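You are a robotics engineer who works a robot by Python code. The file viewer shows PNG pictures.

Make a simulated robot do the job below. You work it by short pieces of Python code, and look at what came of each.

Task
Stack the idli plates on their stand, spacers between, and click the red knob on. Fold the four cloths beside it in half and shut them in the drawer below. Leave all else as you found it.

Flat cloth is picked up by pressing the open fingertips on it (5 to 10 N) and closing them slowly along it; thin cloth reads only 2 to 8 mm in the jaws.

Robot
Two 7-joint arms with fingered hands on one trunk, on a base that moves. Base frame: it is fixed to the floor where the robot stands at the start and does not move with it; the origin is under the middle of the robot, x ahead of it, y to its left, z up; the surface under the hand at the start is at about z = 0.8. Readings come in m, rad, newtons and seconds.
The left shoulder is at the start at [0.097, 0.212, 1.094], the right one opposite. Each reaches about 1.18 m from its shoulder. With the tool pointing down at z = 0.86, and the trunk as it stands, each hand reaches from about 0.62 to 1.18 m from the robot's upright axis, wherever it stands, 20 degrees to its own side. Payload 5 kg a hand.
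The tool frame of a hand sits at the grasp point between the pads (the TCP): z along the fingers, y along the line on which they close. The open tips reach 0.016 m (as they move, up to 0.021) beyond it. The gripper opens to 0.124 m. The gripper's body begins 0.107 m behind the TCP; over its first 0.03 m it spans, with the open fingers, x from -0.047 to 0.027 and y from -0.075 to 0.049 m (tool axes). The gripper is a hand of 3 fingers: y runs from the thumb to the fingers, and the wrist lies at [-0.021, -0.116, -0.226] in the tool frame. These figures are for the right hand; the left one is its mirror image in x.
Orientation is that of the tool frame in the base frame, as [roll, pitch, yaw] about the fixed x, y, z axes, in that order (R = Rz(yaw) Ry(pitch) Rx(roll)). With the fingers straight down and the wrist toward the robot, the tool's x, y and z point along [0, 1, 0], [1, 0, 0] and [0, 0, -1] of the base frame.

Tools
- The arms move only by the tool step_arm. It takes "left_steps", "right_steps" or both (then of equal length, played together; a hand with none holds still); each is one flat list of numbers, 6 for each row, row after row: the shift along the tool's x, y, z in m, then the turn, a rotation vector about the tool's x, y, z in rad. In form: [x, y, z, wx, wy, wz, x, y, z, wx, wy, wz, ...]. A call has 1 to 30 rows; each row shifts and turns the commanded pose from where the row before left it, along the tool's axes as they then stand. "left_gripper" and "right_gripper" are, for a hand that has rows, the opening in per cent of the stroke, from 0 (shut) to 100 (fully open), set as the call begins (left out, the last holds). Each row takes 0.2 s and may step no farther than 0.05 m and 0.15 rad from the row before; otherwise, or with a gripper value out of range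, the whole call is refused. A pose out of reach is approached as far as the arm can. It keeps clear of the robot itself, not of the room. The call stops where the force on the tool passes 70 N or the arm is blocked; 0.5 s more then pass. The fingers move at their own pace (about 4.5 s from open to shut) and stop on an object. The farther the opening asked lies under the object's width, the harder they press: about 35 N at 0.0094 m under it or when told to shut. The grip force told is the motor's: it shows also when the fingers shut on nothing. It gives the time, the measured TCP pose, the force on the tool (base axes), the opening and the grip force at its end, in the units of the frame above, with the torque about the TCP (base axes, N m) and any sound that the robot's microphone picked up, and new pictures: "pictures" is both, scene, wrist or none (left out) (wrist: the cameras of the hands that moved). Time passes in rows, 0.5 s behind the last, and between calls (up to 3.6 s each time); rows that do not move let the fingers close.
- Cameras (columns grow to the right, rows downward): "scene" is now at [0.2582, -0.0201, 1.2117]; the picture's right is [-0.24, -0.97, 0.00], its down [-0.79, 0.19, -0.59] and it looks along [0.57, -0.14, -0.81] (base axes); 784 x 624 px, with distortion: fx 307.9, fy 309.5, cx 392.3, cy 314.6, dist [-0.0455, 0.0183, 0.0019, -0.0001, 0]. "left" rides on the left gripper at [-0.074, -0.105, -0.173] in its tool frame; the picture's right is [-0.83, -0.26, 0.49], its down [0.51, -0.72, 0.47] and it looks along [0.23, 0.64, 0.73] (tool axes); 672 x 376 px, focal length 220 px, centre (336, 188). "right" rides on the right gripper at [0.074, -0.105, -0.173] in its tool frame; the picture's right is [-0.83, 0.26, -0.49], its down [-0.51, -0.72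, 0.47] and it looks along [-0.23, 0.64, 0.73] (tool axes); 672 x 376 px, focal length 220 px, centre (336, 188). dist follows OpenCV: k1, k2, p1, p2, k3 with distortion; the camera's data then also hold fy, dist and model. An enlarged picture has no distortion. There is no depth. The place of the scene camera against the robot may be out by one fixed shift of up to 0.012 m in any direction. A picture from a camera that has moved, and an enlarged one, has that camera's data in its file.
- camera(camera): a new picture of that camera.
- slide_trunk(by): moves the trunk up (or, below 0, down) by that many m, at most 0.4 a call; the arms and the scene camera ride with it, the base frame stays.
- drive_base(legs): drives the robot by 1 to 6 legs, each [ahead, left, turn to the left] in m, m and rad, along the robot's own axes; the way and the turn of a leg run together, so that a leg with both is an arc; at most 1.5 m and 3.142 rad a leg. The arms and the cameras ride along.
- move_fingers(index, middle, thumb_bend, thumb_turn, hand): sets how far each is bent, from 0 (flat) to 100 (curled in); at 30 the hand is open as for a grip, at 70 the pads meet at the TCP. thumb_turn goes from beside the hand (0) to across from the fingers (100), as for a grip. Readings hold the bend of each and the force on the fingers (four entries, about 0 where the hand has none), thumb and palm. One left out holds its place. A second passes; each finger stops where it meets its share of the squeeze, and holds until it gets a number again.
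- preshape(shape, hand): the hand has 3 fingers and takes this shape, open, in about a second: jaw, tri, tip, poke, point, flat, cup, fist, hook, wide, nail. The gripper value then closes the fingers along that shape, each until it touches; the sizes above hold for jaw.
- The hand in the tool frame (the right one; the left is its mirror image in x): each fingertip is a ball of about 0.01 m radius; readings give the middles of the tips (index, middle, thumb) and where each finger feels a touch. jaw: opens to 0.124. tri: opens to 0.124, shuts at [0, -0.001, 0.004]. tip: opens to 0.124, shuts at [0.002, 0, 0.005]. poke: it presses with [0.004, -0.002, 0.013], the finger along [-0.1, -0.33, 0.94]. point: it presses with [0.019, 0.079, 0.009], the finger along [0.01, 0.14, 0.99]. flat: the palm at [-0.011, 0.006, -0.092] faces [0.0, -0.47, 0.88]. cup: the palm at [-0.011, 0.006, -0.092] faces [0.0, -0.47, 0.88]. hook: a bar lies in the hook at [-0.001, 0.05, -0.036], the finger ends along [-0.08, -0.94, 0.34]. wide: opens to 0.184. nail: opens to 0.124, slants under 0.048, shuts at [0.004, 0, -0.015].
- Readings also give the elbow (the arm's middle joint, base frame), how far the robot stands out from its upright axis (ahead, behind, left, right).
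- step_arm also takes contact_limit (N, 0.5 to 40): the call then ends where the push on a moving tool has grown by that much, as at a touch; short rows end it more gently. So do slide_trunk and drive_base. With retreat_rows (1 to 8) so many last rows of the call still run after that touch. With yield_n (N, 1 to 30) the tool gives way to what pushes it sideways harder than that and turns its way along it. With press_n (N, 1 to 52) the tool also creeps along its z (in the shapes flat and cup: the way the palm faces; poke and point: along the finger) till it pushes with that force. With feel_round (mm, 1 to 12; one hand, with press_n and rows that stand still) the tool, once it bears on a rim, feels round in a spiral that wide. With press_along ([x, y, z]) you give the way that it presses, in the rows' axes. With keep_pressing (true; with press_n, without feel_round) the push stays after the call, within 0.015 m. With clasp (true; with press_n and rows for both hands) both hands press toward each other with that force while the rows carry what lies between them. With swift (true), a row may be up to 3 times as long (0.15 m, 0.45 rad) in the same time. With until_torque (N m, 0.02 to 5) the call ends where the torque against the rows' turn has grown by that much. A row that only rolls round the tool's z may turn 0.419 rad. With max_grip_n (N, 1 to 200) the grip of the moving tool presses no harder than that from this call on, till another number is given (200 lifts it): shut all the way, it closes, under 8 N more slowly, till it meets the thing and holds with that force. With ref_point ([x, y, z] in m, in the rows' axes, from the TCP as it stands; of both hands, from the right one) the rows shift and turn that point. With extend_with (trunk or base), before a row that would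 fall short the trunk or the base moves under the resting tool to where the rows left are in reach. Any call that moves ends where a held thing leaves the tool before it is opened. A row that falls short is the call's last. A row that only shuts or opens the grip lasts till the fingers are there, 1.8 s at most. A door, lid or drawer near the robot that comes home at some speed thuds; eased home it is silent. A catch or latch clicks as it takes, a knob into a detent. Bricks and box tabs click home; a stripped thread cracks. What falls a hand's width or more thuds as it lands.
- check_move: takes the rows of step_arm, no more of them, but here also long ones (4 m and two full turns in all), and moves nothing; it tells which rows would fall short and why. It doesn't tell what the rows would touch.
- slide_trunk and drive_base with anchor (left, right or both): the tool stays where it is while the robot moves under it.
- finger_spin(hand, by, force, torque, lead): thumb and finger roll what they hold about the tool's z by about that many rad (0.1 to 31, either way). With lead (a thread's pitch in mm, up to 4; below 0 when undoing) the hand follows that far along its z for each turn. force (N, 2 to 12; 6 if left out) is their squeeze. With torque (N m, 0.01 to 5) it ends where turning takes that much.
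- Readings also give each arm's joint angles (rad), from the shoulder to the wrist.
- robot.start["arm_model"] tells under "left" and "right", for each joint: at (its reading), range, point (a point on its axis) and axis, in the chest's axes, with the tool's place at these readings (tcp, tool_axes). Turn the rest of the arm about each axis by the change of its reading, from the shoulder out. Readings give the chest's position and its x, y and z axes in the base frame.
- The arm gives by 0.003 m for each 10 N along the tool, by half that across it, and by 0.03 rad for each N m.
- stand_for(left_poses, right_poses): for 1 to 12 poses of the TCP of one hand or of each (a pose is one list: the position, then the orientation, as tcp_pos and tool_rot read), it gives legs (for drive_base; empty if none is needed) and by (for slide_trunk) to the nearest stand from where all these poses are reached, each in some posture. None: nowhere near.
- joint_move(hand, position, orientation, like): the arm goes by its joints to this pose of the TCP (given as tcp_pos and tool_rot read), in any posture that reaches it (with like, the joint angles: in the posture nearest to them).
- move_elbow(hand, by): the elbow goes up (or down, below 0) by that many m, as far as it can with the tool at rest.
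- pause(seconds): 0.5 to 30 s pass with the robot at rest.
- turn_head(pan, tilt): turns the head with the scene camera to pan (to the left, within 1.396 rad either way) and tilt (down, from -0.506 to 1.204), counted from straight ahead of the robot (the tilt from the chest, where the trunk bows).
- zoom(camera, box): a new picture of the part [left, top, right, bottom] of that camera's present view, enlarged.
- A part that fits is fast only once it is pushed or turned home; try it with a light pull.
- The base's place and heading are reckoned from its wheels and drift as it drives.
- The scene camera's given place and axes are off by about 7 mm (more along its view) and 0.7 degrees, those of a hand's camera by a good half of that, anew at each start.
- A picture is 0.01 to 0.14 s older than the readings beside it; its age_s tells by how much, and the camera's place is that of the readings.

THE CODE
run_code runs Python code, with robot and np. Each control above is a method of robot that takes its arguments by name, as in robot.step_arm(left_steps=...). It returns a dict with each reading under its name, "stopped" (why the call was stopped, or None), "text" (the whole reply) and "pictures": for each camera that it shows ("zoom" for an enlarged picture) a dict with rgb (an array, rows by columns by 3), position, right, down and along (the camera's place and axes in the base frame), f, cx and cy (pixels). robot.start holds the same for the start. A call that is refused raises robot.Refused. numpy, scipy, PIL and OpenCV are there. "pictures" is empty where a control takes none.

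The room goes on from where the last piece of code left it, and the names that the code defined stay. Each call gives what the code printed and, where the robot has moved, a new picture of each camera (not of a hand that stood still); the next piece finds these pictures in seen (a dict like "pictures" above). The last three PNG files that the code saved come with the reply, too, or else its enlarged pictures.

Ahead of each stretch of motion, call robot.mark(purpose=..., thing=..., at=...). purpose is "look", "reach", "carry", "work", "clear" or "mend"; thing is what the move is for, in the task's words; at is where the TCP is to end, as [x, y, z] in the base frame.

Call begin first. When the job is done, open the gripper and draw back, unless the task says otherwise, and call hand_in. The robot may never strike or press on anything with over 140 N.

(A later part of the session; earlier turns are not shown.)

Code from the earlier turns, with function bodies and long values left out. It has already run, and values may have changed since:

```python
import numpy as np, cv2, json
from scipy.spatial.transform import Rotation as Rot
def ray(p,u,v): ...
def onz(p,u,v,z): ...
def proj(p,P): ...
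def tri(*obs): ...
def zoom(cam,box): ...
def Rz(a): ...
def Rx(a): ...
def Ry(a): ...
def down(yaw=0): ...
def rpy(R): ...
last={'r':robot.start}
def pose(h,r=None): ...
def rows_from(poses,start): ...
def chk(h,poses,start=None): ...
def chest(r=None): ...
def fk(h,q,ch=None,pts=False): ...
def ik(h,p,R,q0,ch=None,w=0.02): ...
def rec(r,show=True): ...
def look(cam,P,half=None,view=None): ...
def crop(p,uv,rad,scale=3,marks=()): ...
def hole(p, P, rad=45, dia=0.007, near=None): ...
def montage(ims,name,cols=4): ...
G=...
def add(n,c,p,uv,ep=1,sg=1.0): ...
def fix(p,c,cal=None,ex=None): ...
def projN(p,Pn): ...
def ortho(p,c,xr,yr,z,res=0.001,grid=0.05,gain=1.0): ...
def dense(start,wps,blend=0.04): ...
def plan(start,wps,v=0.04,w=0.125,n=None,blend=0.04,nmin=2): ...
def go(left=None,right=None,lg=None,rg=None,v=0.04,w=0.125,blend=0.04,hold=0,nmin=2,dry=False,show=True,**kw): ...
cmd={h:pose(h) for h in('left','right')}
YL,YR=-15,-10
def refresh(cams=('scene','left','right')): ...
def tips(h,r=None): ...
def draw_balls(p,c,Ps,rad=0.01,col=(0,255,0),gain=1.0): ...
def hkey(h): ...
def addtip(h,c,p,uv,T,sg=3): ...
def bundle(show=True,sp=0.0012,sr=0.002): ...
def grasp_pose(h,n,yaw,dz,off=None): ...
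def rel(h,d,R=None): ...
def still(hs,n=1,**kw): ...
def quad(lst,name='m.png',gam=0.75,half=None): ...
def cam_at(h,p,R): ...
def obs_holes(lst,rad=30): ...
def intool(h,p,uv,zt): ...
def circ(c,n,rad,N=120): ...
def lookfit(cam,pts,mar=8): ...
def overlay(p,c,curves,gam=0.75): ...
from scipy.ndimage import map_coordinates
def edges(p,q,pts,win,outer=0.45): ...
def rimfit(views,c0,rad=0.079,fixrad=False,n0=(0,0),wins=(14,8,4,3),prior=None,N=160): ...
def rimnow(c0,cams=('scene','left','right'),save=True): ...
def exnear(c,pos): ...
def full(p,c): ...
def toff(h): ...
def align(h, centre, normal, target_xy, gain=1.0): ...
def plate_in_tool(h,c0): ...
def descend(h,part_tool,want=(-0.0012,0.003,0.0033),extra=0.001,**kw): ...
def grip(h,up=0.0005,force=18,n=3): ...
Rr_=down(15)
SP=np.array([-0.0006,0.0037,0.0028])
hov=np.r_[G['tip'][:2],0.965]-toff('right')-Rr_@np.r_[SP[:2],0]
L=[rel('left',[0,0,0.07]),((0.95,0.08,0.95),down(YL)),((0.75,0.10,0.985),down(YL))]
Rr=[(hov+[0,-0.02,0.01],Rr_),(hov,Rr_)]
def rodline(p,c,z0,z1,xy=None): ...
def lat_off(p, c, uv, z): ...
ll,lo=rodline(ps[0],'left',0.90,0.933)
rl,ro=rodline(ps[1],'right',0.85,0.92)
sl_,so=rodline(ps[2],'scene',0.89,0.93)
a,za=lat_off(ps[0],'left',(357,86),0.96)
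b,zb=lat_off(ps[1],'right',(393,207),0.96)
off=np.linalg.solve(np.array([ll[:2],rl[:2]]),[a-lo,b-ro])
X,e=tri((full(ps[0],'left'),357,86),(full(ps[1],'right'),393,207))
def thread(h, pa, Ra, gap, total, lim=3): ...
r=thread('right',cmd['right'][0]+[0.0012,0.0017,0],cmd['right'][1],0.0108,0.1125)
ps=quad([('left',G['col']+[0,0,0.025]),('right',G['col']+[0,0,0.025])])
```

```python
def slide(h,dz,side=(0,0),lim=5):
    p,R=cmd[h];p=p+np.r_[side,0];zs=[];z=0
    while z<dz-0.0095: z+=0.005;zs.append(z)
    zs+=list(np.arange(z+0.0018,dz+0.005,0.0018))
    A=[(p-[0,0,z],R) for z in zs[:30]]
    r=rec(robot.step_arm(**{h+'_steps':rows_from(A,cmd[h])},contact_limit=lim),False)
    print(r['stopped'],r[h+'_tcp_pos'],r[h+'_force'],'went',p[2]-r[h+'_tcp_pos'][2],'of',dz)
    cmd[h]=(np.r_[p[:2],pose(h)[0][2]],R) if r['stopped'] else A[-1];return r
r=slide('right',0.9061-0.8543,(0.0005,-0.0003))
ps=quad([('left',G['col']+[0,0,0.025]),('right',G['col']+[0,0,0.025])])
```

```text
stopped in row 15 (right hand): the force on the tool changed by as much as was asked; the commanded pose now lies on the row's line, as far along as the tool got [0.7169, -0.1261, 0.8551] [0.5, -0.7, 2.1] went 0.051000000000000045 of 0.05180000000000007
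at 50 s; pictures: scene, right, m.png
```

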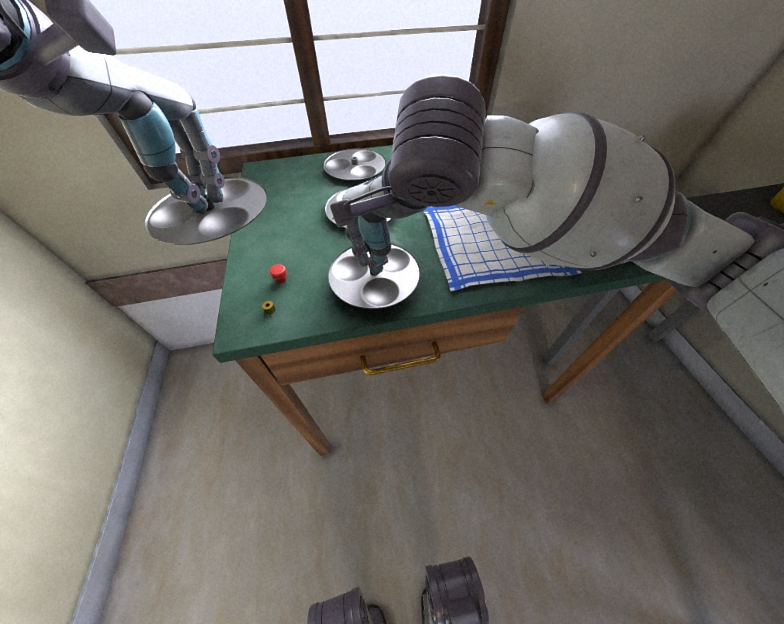

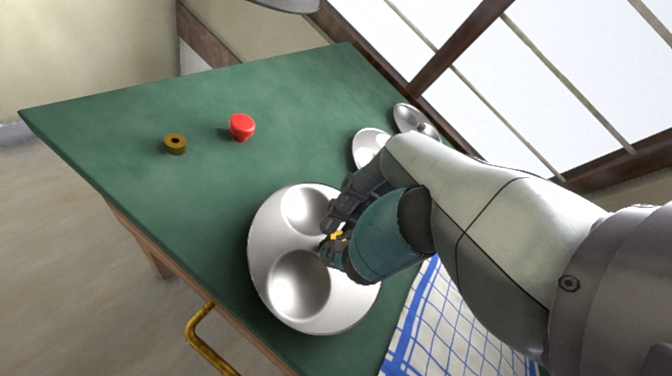

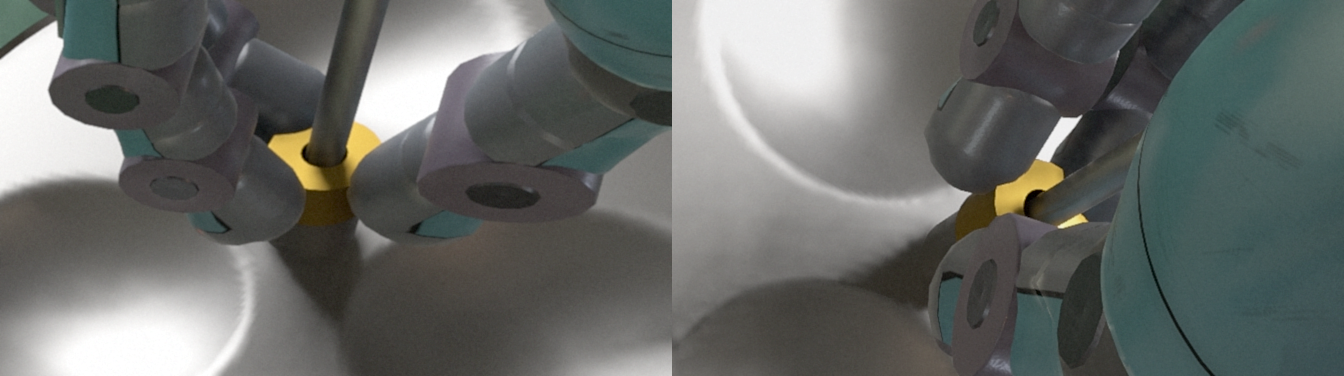

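```python
def follow(h,PS,q=None):
    q=np.array(q if q is not None else last['r'][h+'_joint angles']);out=[]
    for p,R in PS:
        q,e,a=ik(h,p,R,q);out.append((q,fk(h,q,pts=True)[2],e))
    return out
for yaw in(-30,-50,-65):
    gr=grasp_pose('right','C',yaw,0.003,off=np.array([-0.0015,0.004,-0.001]))
    Rr=[((0.7169,-0.1261,0.995),cmd['right'][1]),(gr[0]+[-0.04,0.08,0.09],down(yaw*0.85)),(gr[0]+[0,0,0.03],gr[1])]
    PS=go(None,Rr,dry=True,blend=0.03)['right'];F=follow('right',PS)
    print(yaw,F[-1][0],'elbow',F[-1][1][3],'min elbow y,z',min(f[1][3][1] for f in F),min(f[1][3][2] for f in F))
```

```text
20 ['every row is in reach', 'right fingertips at the last pose, as now bent (base frame): [[0.929, -0.638, 0.841], [0.921, -0.661, 0.841], [0.903, -0.636, 0.843]]']
-30 [ 1.6077  1.1743 -0.8279  1.5624 -2.2597  1.3076 -2.314 ] elbow [ 0.375  -0.6931  0.9994] min elbow y,z -0.6991593765010998 0.9367772403411974
20 ['every row is in reach', 'right fingertips at the last pose, as now bent (base frame): [[0.93, -0.643, 0.841], [0.914, -0.662, 0.841], [0.906, -0.632, 0.843]]']
-50 [ 1.6549  1.1126 -0.8678  1.5562 -2.407   1.5222 -1.9791] elbow [ 0.4019 -0.679   0.9935] min elbow y,z -0.6876129442392243 0.9368273425313639
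20 ['every row is in reach', 'right fingertips at the last pose, as now bent (base frame): [[0.93, -0.647, 0.84], [0.91, -0.661, 0.84], [0.91, -0.63, 0.842]]']
-65 [ 1.695   1.0531 -0.8955  1.5147 -2.4771  1.6893 -1.7659] elbow [ 0.4273 -0.6639  0.9896] min elbow y,z -0.6765122852363253 0.9368909398489373
at 50 s; pictures: scene
```

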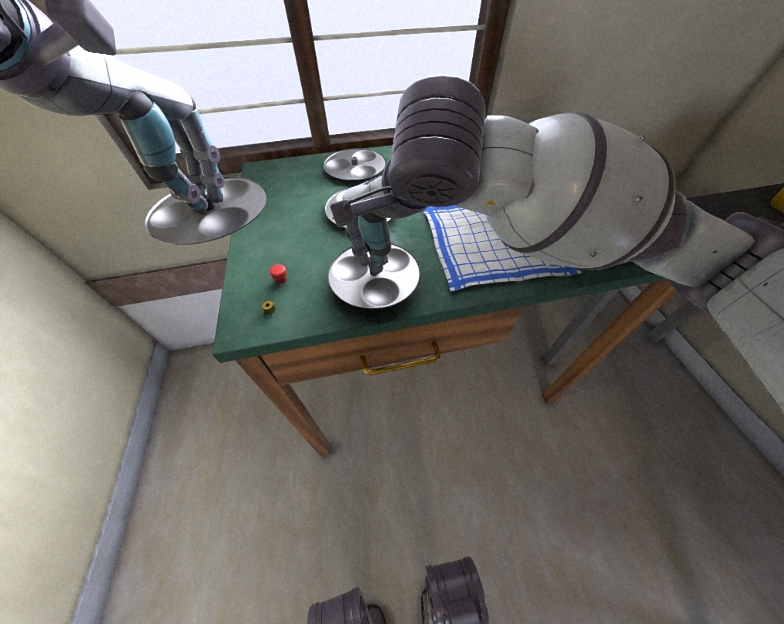

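```python
def release(h,pct=24,up=0.0005,hold=2):
    r=go(**{h:[rel(h,[0,0,up])],('lg' if h=='left' else 'rg'):pct},nmin=1,hold=hold,show=False)
    print('released',r[h+'_gripper_width'],r[h+'_force'],r['stopped']);return r
robot.mark(purpose='clear',thing='spacer',at=[0.717,-0.126,0.98])
release('right')
YC=-65
gr=grasp_pose('right','C',YC,0.003,off=np.array([-0.0015,0.004,-0.001]))
robot.mark(purpose='reach',thing='spacer',at=gr[0].tolist())
Rr=[((0.7169,-0.1261,0.995),cmd['right'][1]),(gr[0]+[-0.04,0.08,0.09],down(YC*0.85)),(gr[0]+[0,0,0.028],gr[1])]
r=go(None,Rr,blend=0.03)
refresh();out=obs_holes([('C','right'),('C','scene')],rad=50)
```

```text
released 0.0308 [0.0, -0.1, -0.1] None
t 56.3 stopped: None
left [0.7515, 0.0993, 0.9852] [-3.142, -0.007, 1.305] F [0.0, 0.2, -1.1] M [-0.02, 0.02, -0.01] w 0.0045 g 18.1 ff [13.9, 12.2, 0.0, 0.0, 15.8, 0.0]
right [0.9139, -0.6419, 0.8435] [-3.133, 0.004, 0.434] F [-0.5, 0.3, 0.3] M [-0.03, -0.07, 0.01] w 0.0308 g 0.1 ff [0.0, 0.1, 0.0, 0.0, 0.0, 0.0]
{"right joints allow a turn about the tool's z of": [1.92, -1.047], 'robot x, y, heading': [0.0886, -0.0491, -0.005], 'chest position': [0.1716, -0.0501, 1.1067]}
  right rows 20 err [-0.0009  0.0012 -0.0025] [ 0.0061  0.0072 -0.0023] q [1.733, 1.068, -0.962, 1.511, -2.44, 1.672, -1.744] elbow [0.4261, -0.667, 0.9991]
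C right [12.3482 -7.9452]
C scene [-0.8891 -0.9553]
at 56 s; pictures: scene, right, m.png
```

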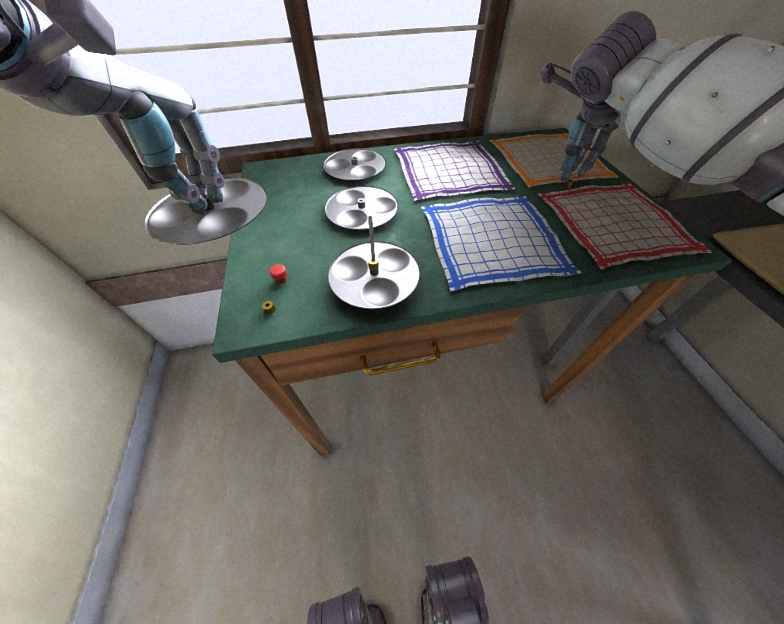

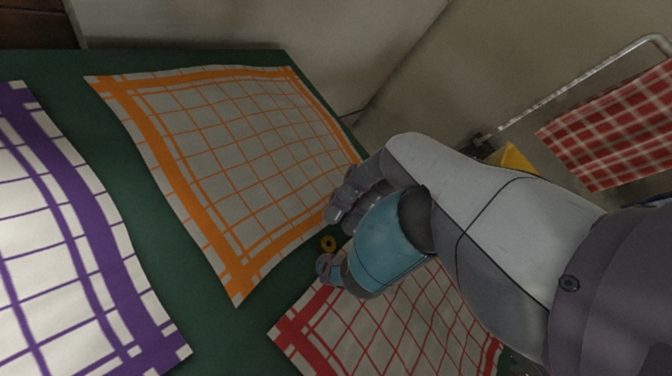

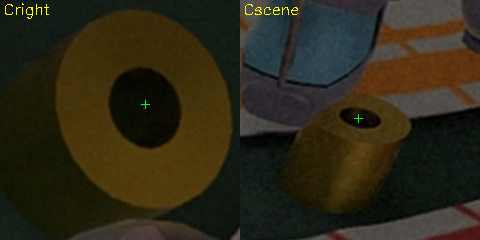

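```python
for n,c,p,uv in out: add(n,c,p,uv,1,1.0)
P,EX,rep=bundle(False)
t,R=pose('right');print('bundle',G['C'],R.T@(G['C']-t-toff('right')),toff('right'))
pC=out[0][2]
x,a,b=rimfit([('right',pC)],G['C'],rad=0.0089,wins=(6,4,3),prior=lambda y:np.r_[(y[2]-G['C'][2])*1e5,y[3]*100,y[4]*100]);print(x,a,b)
pA=look('scene',G['A']);x,a,b=rimfit([('scene',pA)],G['A'],rad=0.0089,wins=(4,3,2),prior=lambda y:np.r_[(y[2]-G['A'][2])*1e5,y[3]*100,y[4]*100]);print(x,a,b)
pA=look('left',G['A']);x,a,b=rimfit([('left',pA)],G['A'],rad=0.0089,wins=(6,3,2),prior=lambda y:np.r_[(y[2]-G['A'][2])*1e5,y[3]*100,y[4]*100]);print(x,a,b)
```

```text
bundle [ 0.9135 -0.642   0.8141] [-0.0016  0.0039  0.0271] [-0.0004  0.0039 -0.0023]
[ 0.9133 -0.6419  0.8141 -0.0017 -0.0012  0.009 ] 160 162
[ 0.6966  0.0644  0.8141 -0.0028  0.0011  0.009 ] 163 163
[ 0.6963  0.0633  0.8141 -0.0004  0.0041  0.0091] 163 163
at 56 s; pictures: 288_zoom.png, 289_zoom.png
```

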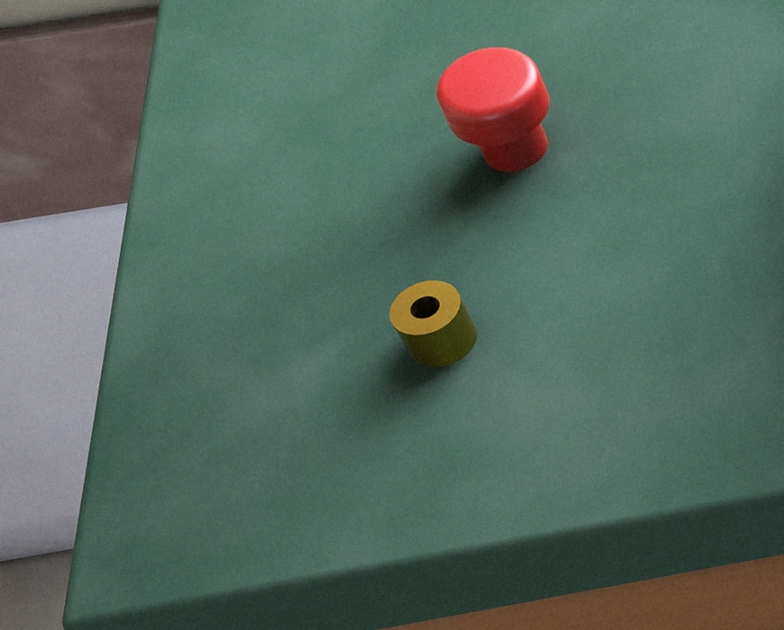

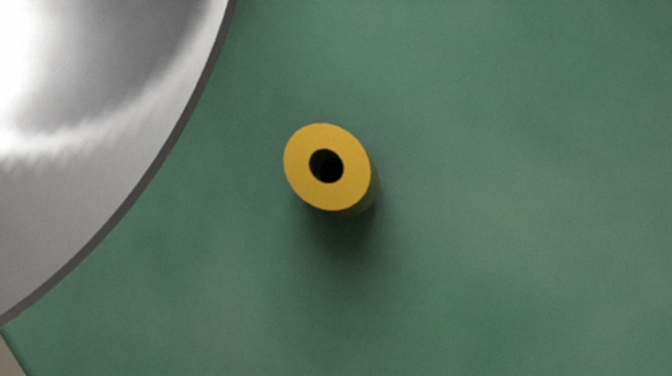

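```python
def sync(h,k=0.7):
    p,R=pose(h);c,C=cmd[h]
    cmd[h]=(c+k*(p-c),Rot.from_rotvec(k*Rot.from_matrix(R@C.T).as_rotvec()).as_matrix()@C)
sync('right',1);sync('left',0.8)
r=descend('right',(-0.0016,0.0039,0.0271),want=(-0.0006,0.003,0.003),extra=0.0,right_gripper=22,contact_limit=3)
r=grip('right',0.0003,n=4)
assert min(np.array(r['right_finger forces'])[[0,1,4]])>2
refresh();pr=look('right',pose('right')[0],half=90)
```

```text
t 58.6 stopped: None
left [0.7514, 0.0993, 0.9852] [-3.142, -0.007, 1.305] F [0.0, 0.5, -1.3] M [-0.06, 0.01, -0.03] w 0.0042 g 18.2 ff [17.9, 14.7, 0.0, 0.1, 17.1, 0.0]
right [0.9136, -0.6436, 0.8189] [-3.135, 0.004, 0.436] F [-0.3, -0.1, 0.5] M [0.04, -0.04, 0.03] w 0.0286 g 0.0 ff [0.1, 0.0, 0.1, 0.0, 0.0, 0.1]
{"right joints allow a turn about the tool's z of": [1.92, -1.047], 'robot x, y, heading': [0.0886, -0.0491, -0.005], 'chest position': [0.1715, -0.0501, 1.1067]}
grip 0.0067 13.3 [6.0, 8.4, 0.0, 0.0, 11.9, 0.0] [[0.006, 0.0047, 0.0049], [-0.0077, 0.0082, 0.0053], [0.0, -0.0066, 0.0044]] [-0.2, -0.1, 0.8]
at 61 s; pictures: scene, right, 295_zoom.png
```

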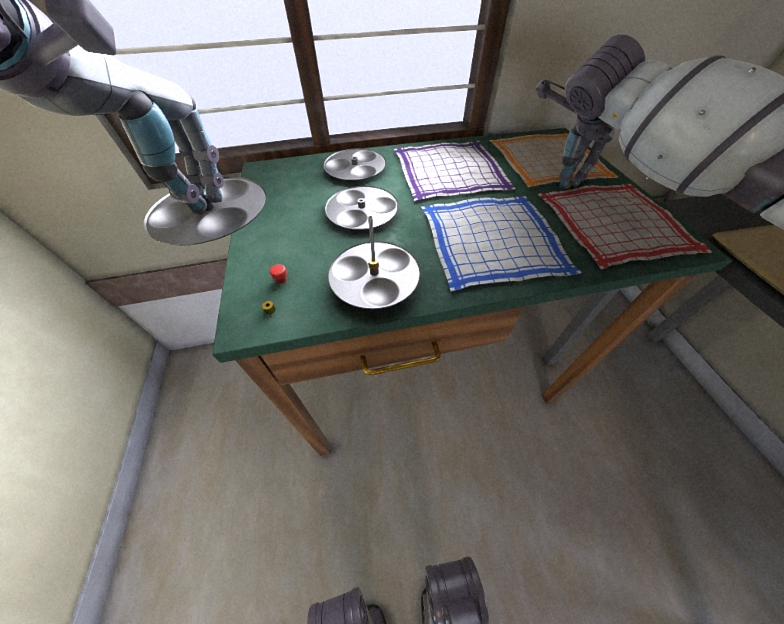

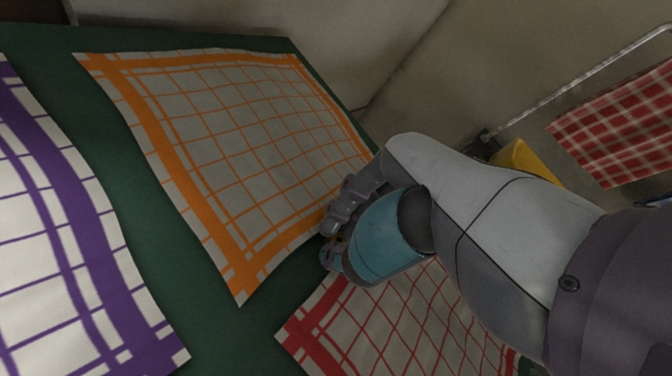

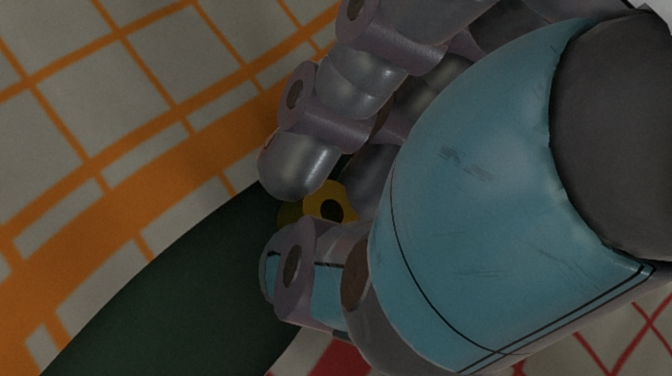

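```python
t,R=pose('left');ht,nt=plate_in_tool('left',t+toff('left')+R@np.array([-0.001,0.003,0.017]));print(ht,nt)
def plate_hover(ht,nt,yaw=YL,bias=(0.0,-0.0035,0.0025),tilt=-0.015):
    R=down(yaw);n=R@nt;R=Rot.from_rotvec(np.cross(n,[0,0,1])+np.array([0,tilt,0])).as_matrix()@R
    return np.r_[G['tip'][:2],0.9705]-np.array(bias)-R@ht,R
ph,Rh=plate_hover(ht,nt);print(ph,rpy(Rh))
robot.mark(purpose='carry',thing='idli plate and spacer',at=ph.tolist())
L=[(ph+[0.003,0.02,0.011],Rh),(ph+[0,0,0.008],Rh),(ph,Rh)]
Rr=[rel('right',[0,0,0.07]),((0.83,-0.52,0.95),down(-25)),((0.715,-0.335,0.975),down(15))]
go(L,Rr,dry=True,v=0.035)
r=go(L,Rr,v=0.035);sync('left');sync('right')
x1,RP=rimnow(np.array([0.718,-0.1233,0.957]),('scene','right'));print('offset',G['tip']-x1[:3])
```

```text
rim [ 0.7558  0.0964  0.9673  0.0318 -0.0094  0.08  ] 108 125
[0.0007 0.0027 0.0051] [ 0.0062  0.0335 -0.9994]
[ 0.7145 -0.1197  0.973 ] [3.093590075140643, -0.010108618435460848, 1.3092396075344552]
16 ['every row is in reach', 'left fingertips at the last pose, as now bent (base frame): [[0.721, -0.134, 0.969], [0.728, -0.11, 0.97], [0.702, -0.117, 0.97]]']
t 64.4 stopped: None
left [0.715, -0.1194, 0.9731] [3.092, -0.007, 1.309] F [0.1, 0.5, -1.3] M [-0.07, 0.03, -0.04] w 0.0048 g 18.2 ff [14.9, 11.7, 0.0, 0.0, 15.7, 0.0]
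right [0.7136, -0.3345, 0.9723] [3.138, 0.005, 1.831] F [-0.1, -0.1, -0.3] M [0.02, -0.02, 0.0] w 0.0053 g 17.5 ff [8.8, 14.8, 0.0, 0.0, 15.2, 0.0]
{"left joints allow a turn about the tool's z of": [4.189, -1.92], "right joints allow a turn about the tool's z of": [5.585, -0.349], 'robot x, y, heading': [0.0886, -0.0491, -0.005], 'chest position': [0.1717, -0.05, 1.1067]}
  left rows 16 err [0.0005 0.0003 0.0001] [-0.0034 -0.0007 -0.0003] q [2.079, 0.48, -1.213, 2.206, 0.969, -1.742, 1.286] elbow [0.6262, 0.353, 1.0569]
  right rows 16 err [-0.0014  0.0005 -0.0027] [-0.0039 -0.0048 -0.0016] q [1.778, 1.278, -0.838, 2.286, -1.861, 1.401, -2.45] elbow [0.347, -0.712, 1.0511]
rim [ 0.7175 -0.1231  0.9569 -0.0252  0.004   0.0803] 204 255
offset [-0.     -0.0002 -0.017 ]
at 64 s; pictures: scene, right, left, m.png
```

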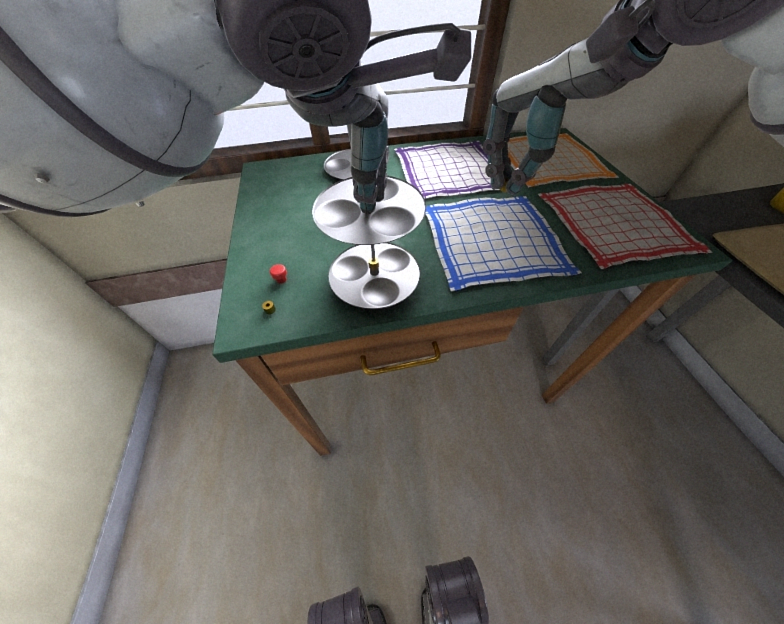

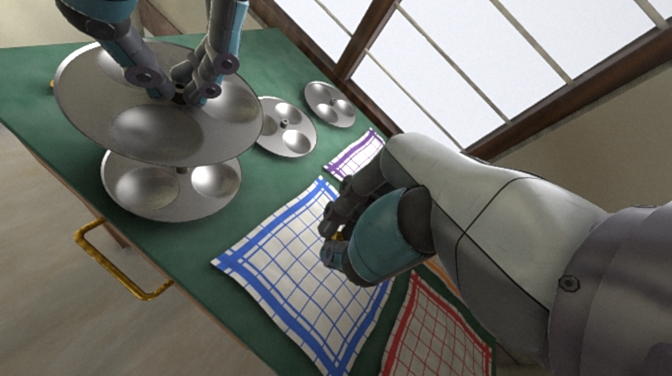

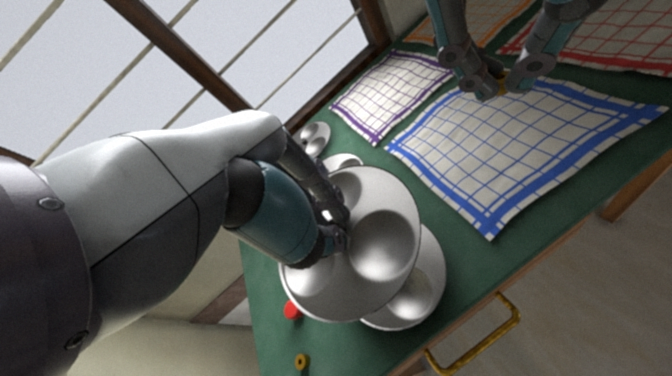

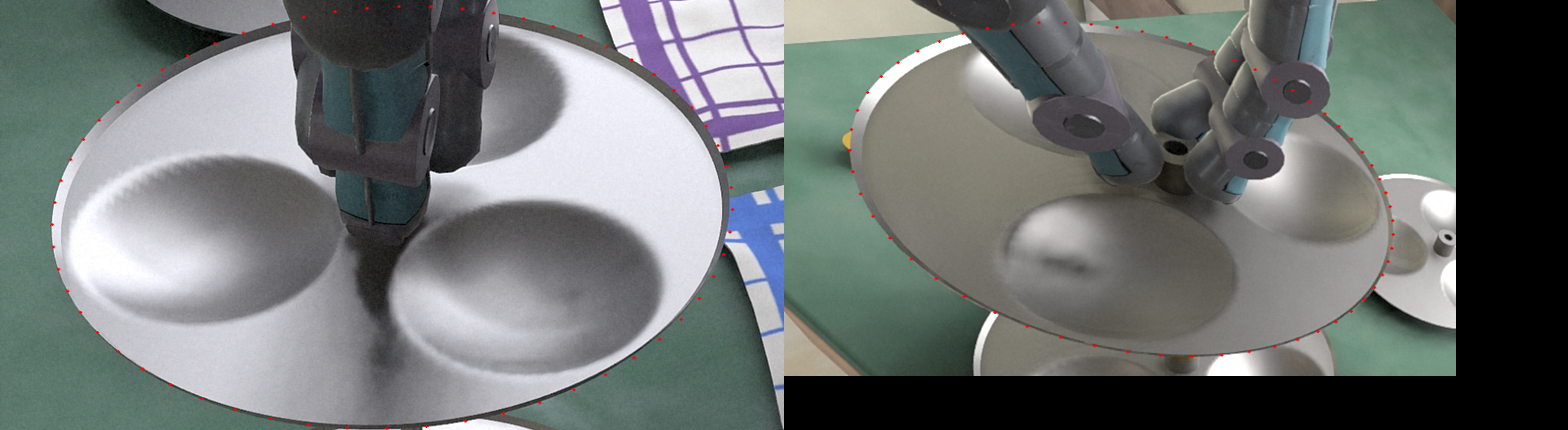

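```python
def percam(ztop,zref,cams=('scene','right')):
    res={}
    for c in cams:
        C=circ(np.r_[G['tip'][:2],ztop],[0,0,1],0.081,60);p=lookfit(c,C,8)
        xt,a,b=rimfit([(c,p)],np.r_[G['tip'][:2],ztop],rad=0.08,fixrad=True,wins=(10,6,4,3))
        C=circ(np.r_[G['tip'][:2],zref],[0,0,1],0.081,60);p2=lookfit(c,C,8)
        xr,a2,b2=rimfit([(c,p2)],np.r_[G['tip'][:2],zref],rad=0.08,fixrad=True,wins=(8,5,3,3),prior=lambda y:np.r_[y[3]*100,y[4]*100,(y[2]-zref)*1000])
        print(c,'held',xt,a,b,'| ref',xr,a2,b2,'| diff',(xt-xr)[:2]);res[c]=(xt,xr,p,p2)
    montage([overlay(res[c][2+k],c,[circ(res[c][k][:3],[*res[c][k][3:5],1],0.08,60)])[(100 if c=='scene' else 0):530] for c in cams for k in(0,1)],'m.png',2)
    return res
res=percam(0.957,0.8245)
```

```text
scene held [ 0.7177 -0.1226  0.9573 -0.0209  0.0095  0.08  ] 132 140 | ref [ 0.7176 -0.1226  0.8247 -0.      0.0013  0.08  ] 129 131 | diff [ 0.0001 -0.0001]
right held [ 0.717  -0.1236  0.9575 -0.0263  0.0025  0.08  ] 125 135 | ref [ 0.7177 -0.1221  0.825  -0.0374 -0.0011  0.08  ] 86 101 | diff [-0.0007 -0.0015]
at 64 s; pictures: m.png
```

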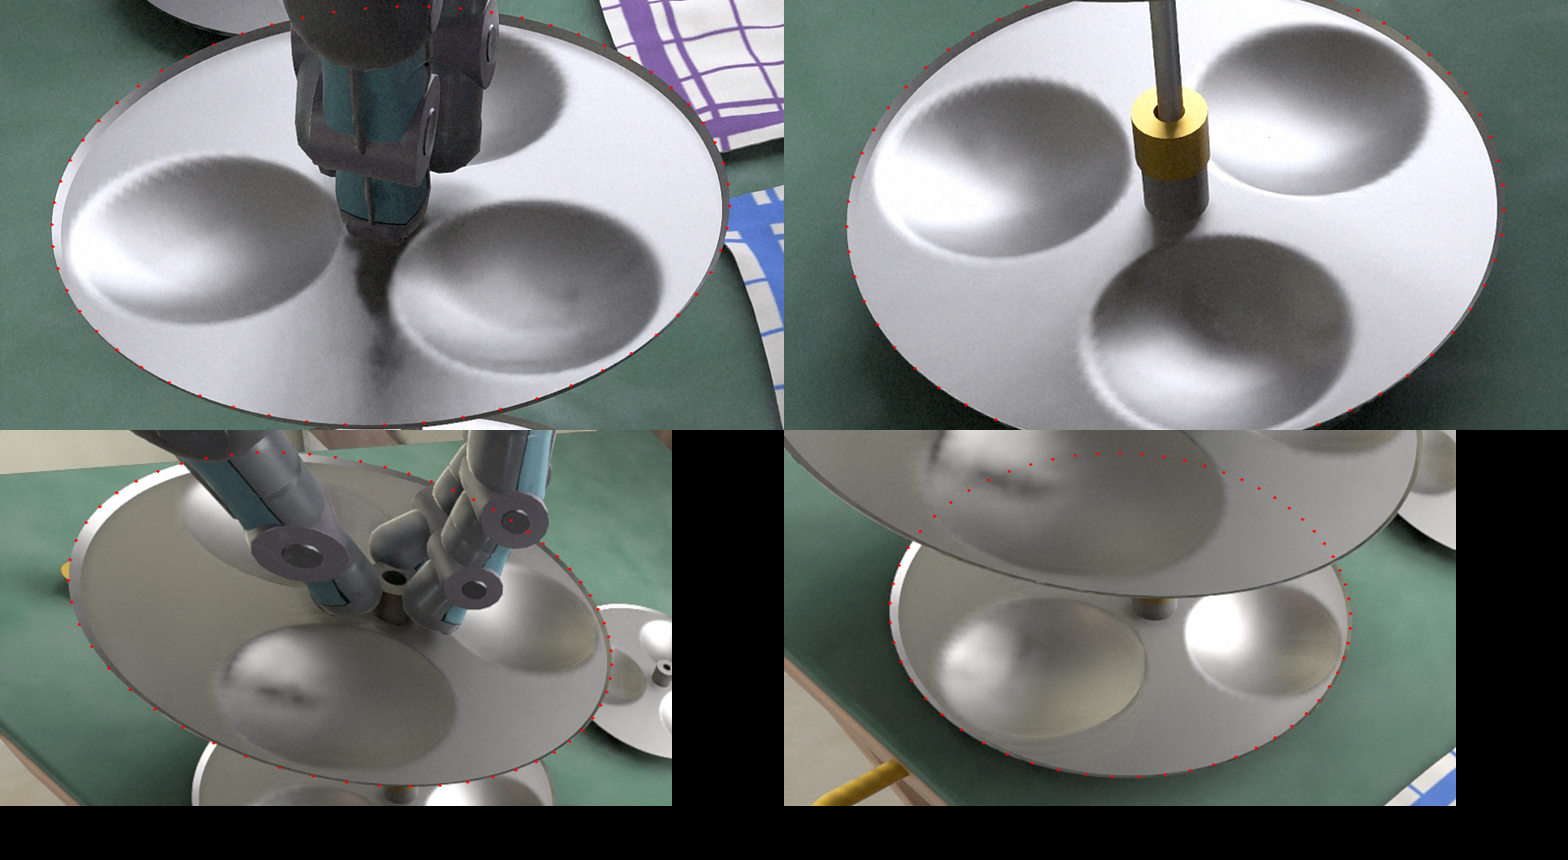

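```python
pa,Ra=align('left',np.array([0.7174,-0.1231,0.9573]),[-0.021,0.005,1],G['tip'])
print(pa-cmd['left'][0])
robot.mark(purpose='carry',thing='idli plate',at=(pa-[0,0,0.102]).tolist())
r=thread('left',pa,Ra,0.014,0.102,lim=4)
ps=quad([('right',pose('left')[0]),('scene',pose('left')[0])])
```

```text
[ 0.0005 -0.0002  0.    ]
1: None [0.7158, -0.1195, 0.8799] [-0.2, 0.4, -1.4]
2: stopped in row 8 (left hand): the force on the tool changed by as much as was asked; the commanded pose now lies on the row's line, as far along as the tool got [0.7153, -0.1196, 0.8705] [-0.2, 0.2, 0.7] went 0.10256036476310892 of 0.102
at 71 s; pictures: scene, left, m.png
```

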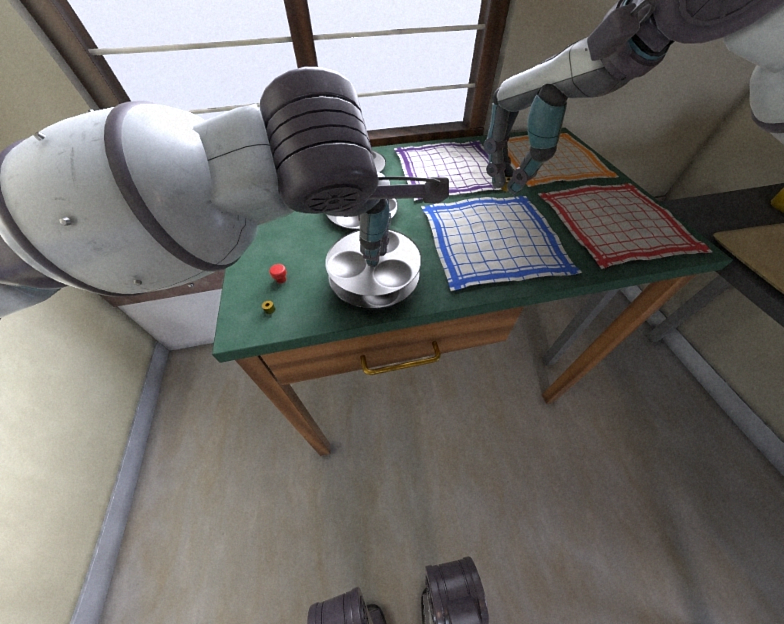

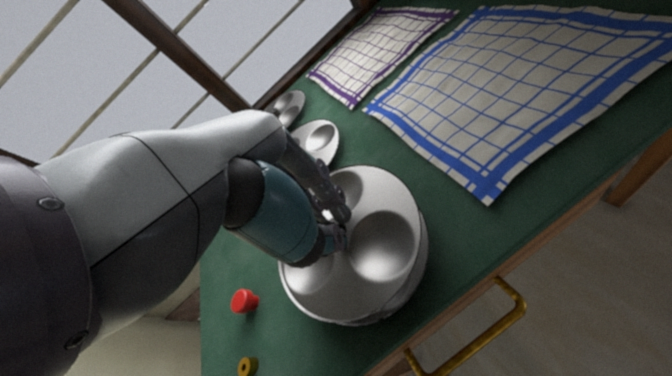

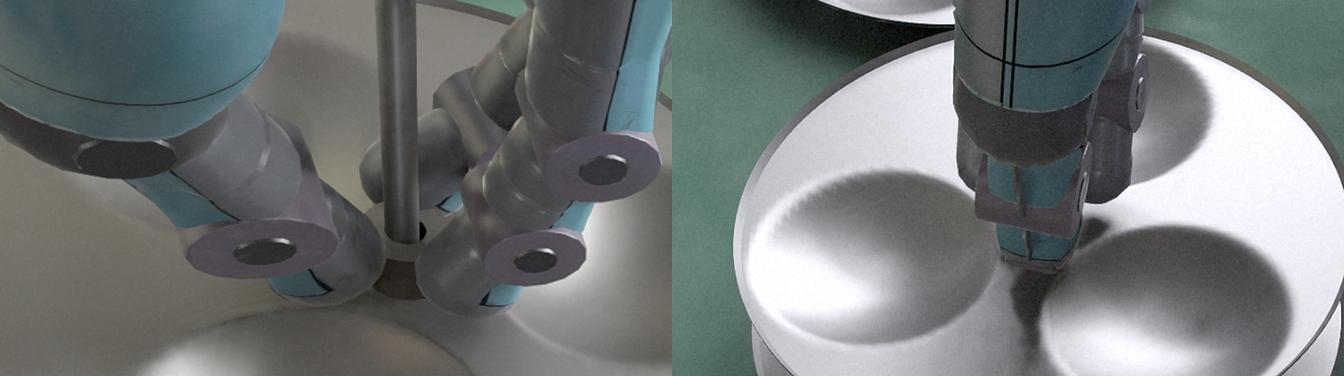

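```python
YA=-60
gl=grasp_pose('left','A',YA,0.003,off=np.array([0.001,-0.003,0.001]))
L=[(np.r_[cmd['left'][0][:2],0.99],cmd['left'][1]),(gl[0]+[0,0,0.15],down(YA*0.8)),(gl[0]+[0,0,0.028],gl[1])]
PS=go(L,dry=True,blend=0.03)['left'];F=follow('left',PS);print(F[-1][0],F[-1][1][3],max(f[2] for f in F))
robot.mark(purpose='clear',thing='idli plate',at=[0.715,-0.1196,0.98])
release('left')
robot.mark(purpose='reach',thing='spacer',at=gl[0].tolist())
r=go(L,blend=0.03);sync('left',1)
refresh();out=obs_holes([('A','left'),('A','scene')],rad=50)
```

```text
13 ['every row is in reach', 'left fingertips at the last pose, as now bent (base frame): [[0.688, 0.055, 0.839], [0.711, 0.068, 0.84], [0.689, 0.081, 0.841]]']
[ 1.7124  1.0312 -1.0686  2.2346  1.3743 -1.1364  0.0859] [0.4375 0.5559 0.9828] 3.5197729794637837e-06
released 0.0339 [-0.1, 0.4, 0.7] None
t 76.3 stopped: None
left [0.6945, 0.0698, 0.8445] [-3.136, -0.002, 0.525] F [-0.4, 0.1, 0.1] M [-0.01, -0.06, 0.04] w 0.0319 g 0.1 ff [0.1, 0.1, 0.0, 0.0, 0.1, 0.0]
right [0.7134, -0.335, 0.9725] [3.138, 0.003, 1.829] F [-0.1, 0.2, 0.0] M [-0.05, 0.01, -0.03] w 0.0073 g 17.8 ff [14.8, 18.2, 0.1, 0.0, 15.4, 0.0]
{"left joints allow a turn about the tool's z of": [3.316, -2.443], 'robot x, y, heading': [0.0886, -0.0491, -0.005], 'chest position': [0.1715, -0.05, 1.106]}
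  left rows 13 err [-0.0005  0.0006  0.0004] [0.0058 0.0011 0.0014] q [1.716, 1.03, -1.068, 2.236, 1.372, -1.145, 0.091] elbow [0.4379, 0.556, 0.9831]
A left [2.7466 0.8924]
A scene [0.022 0.001]
at 76 s; pictures: scene, left, m.png
```

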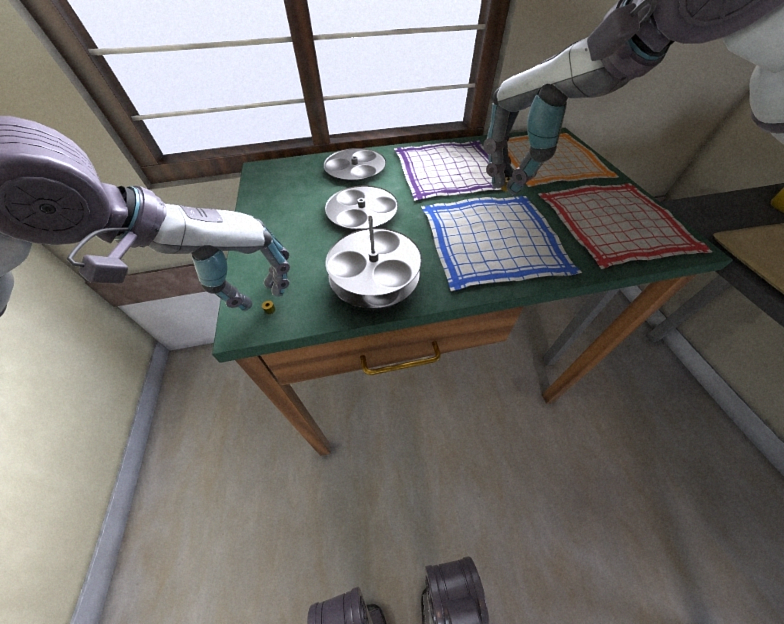

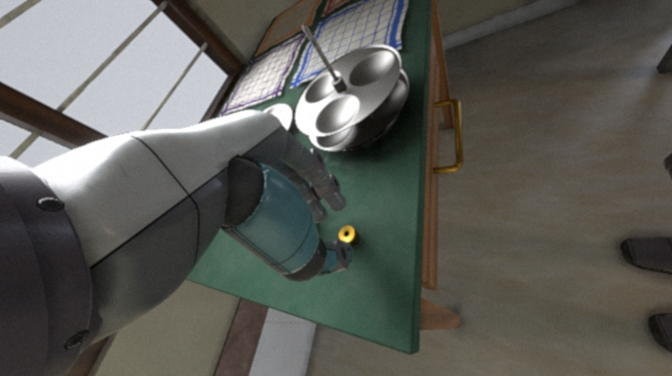

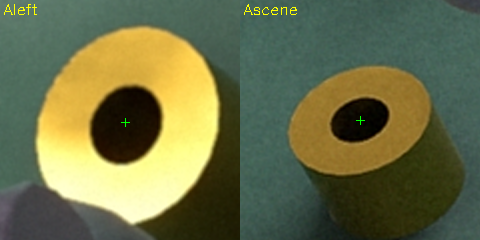

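```python
HD={'left':zoom('left',[390,60,530,200]),'scene':zoom('scene',[340,320,460,400])}
montage([HD['left']['rgb'],HD['scene']['rgb'][100:500]],'m.png',2)
def ring_in_tool(h,p,X,rad=0.009):
    x,a,b=rimfit([(h,p)],X,rad=rad,wins=(8,5,3),prior=lambda y:np.r_[(y[2]-X[2])*1e5,y[3]*100,y[4]*100])
    t,R=pose(h);print('ring',x,a,b);return R.T@(x[:3]-t-toff(h))
at=ring_in_tool('left',out[0][2],G['A']);print(at)
r=descend('left',at,want=(-0.001,0.003,0.003),extra=0.0003,left_gripper=22,contact_limit=3)
r=grip('left',0.0006 if r['left_force'][2]>1 else 0.0,n=4)
```

```text
ring [ 0.6959  0.0646  0.8141 -0.0085  0.003   0.0091] 141 148
[-0.0018  0.0018  0.0313]
t 78.4 stopped: None
left [0.6941, 0.0708, 0.816] [-3.135, -0.002, 0.527] F [-0.2, 0.2, 0.1] M [-0.04, -0.02, 0.02] w 0.0266 g 0.0 ff [0.1, 0.0, 0.0, 0.0, 0.0, 0.1]
right [0.7135, -0.3351, 0.9725] [3.14, 0.003, 1.829] F [-0.1, 0.2, 0.1] M [-0.04, 0.01, -0.03] w 0.0073 g 18.0 ff [13.1, 17.3, 0.0, 0.0, 14.9, 0.0]
{"left joints allow a turn about the tool's z of": [3.316, -2.443], 'robot x, y, heading': [0.0886, -0.0491, -0.005], 'chest position': [0.1717, -0.0501, 1.1059]}
grip 0.0084 13.6 [5.5, 6.5, 0.1, 0.0, 11.2, 0.0] [[-0.0073, 0.0062, 0.0037], [0.008, 0.0072, 0.0044], [0.0005, -0.0061, 0.0032]] [-0.3, 0.1, 0.2]
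at 80 s; pictures: scene, left, m.png
```

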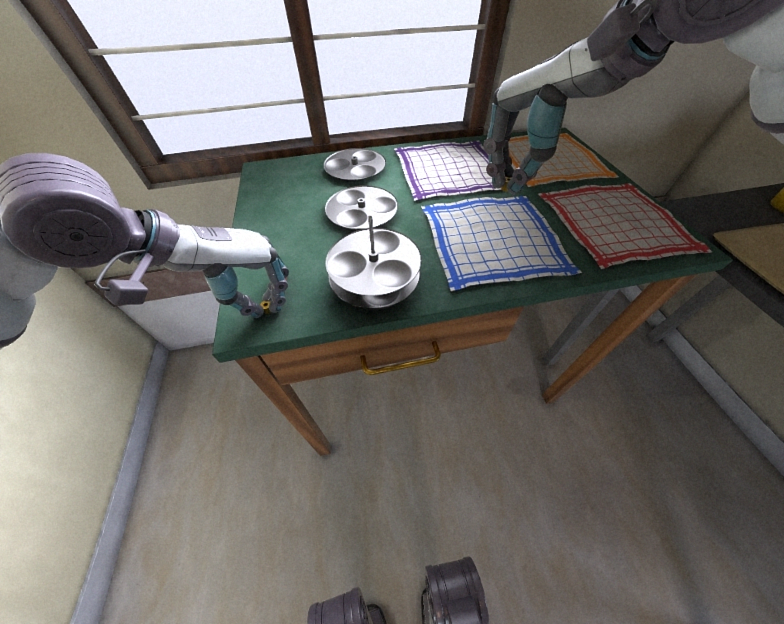

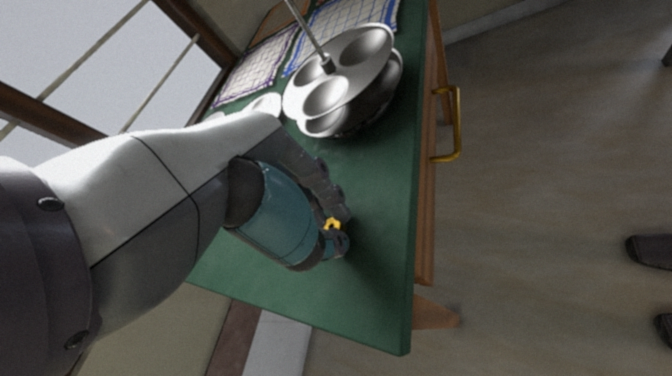

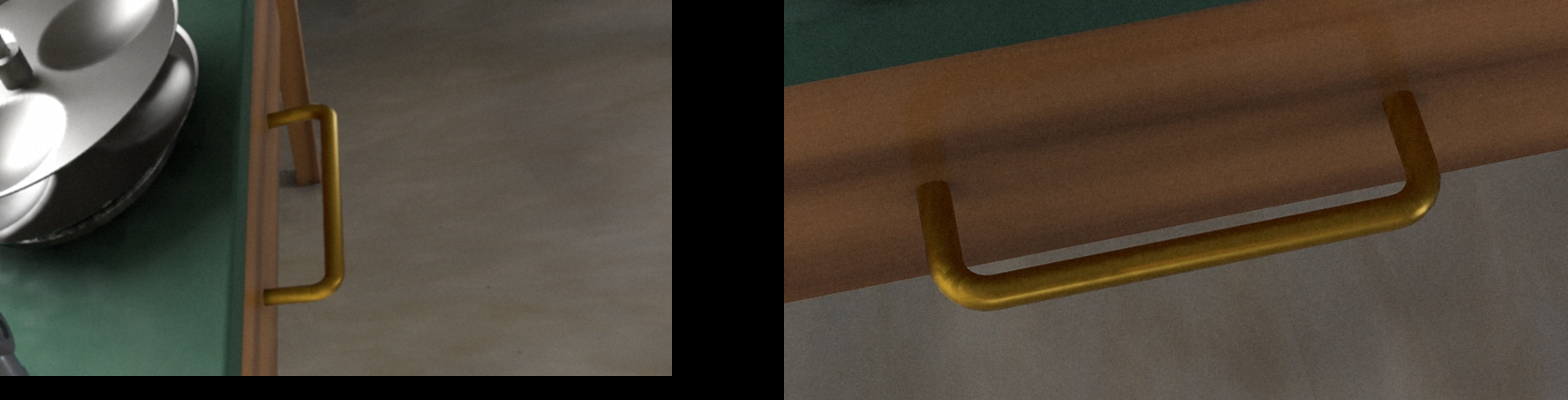

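```python
print('handle',tri((full(HD['left'],'left'),337,293),(full(HD['scene'],'scene'),952-784,297+100)),tri((full(HD['left'],'left'),329,110),(full(HD['scene'],'scene'),1428-784,208+100)))
print('roots',tri((full(HD['left'],'left'),266,297),(full(HD['scene'],'scene'),932-784,190+100)),tri((full(HD['left'],'left'),269,121),(full(HD['scene'],'scene'),1397-784,99+100)))
refresh();pr=look('right',pose('right')[0]);t,R=pose('right');uv=hole(full(pr,'right'),t+toff('right')+R@SP,rad=30);ct=intool('right',pr,uv,0.0028);print(uv,ct)
Rr_=down(15)
hov=np.array([0.7169,-0.1257,0.9665])-Rr_@np.r_[(ct-SP)[:2],0]*(1 if np.linalg.norm(ct-SP)<0.003 else 0)
robot.mark(purpose='carry',thing='spacer',at=hov.tolist())
L=[rel('left',[0,0,0.06]),((0.75,0.10,0.975),down(YL))]
Rr=[(hov+[0,-0.02,0.01],Rr_),(hov,Rr_)]
r=go(L,Rr,v=0.03);sync('left');sync('right')
ps=quad([('left',G['tip']+[0,0,0.01]),('right',G['tip']+[0,0,0.01]),('scene',G['tip']+[0,0,0.01])])
```

```text
handle (array([ 0.5918, -0.0735,  0.6996]), [0.0016, 0.0016]) (array([ 0.5881, -0.2123,  0.6989]), [0.0006, 0.0006])
roots (array([ 0.6267, -0.0746,  0.7006]), [0.0007, 0.0007]) (array([ 0.6238, -0.2143,  0.7006]), [0.0009, 0.0009])
[339.2946 197.4679] [-0.0012  0.0057  0.0028]
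t 82.9 stopped: None
left [0.75, 0.0999, 0.9749] [-3.14, 0.005, 1.311] F [-0.2, 0.2, 0.0] M [-0.04, -0.01, -0.01] w 0.0062 g 18.3 ff [9.3, 9.9, 0.0, 0.0, 15.2, 0.0]
right [0.715, -0.1261, 0.9651] [-3.142, 0.005, 1.829] F [-0.2, 0.2, 0.2] M [-0.05, 0.0, -0.02] w 0.0067 g 18.0 ff [11.0, 17.7, 0.0, 0.1, 15.5, 0.1]
{"left joints allow a turn about the tool's z of": [3.84, -2.269], "right joints allow a turn about the tool's z of": [5.411, -0.698], 'robot x, y, heading': [0.0886, -0.0491, -0.005], 'chest position': [0.1716, -0.0501, 1.1067]}
  left rows 11 err [ 0.     -0.0001 -0.0001] [-0.0044  0.0028  0.002 ] q [1.953, 0.951, -1.021, 2.234, 1.15, -1.55, 0.913] elbow [0.4861, 0.5332, 1.0411]
  right rows 11 err [ 0.0002 -0.0005 -0.0014] [-0.0047 -0.0017 -0.0036] q [1.913, 0.777, -1.0, 2.307, -2.084, 1.707, -2.08] elbow [0.5411, -0.576, 1.013]
at 83 s; pictures: scene, right, left, m.png
```

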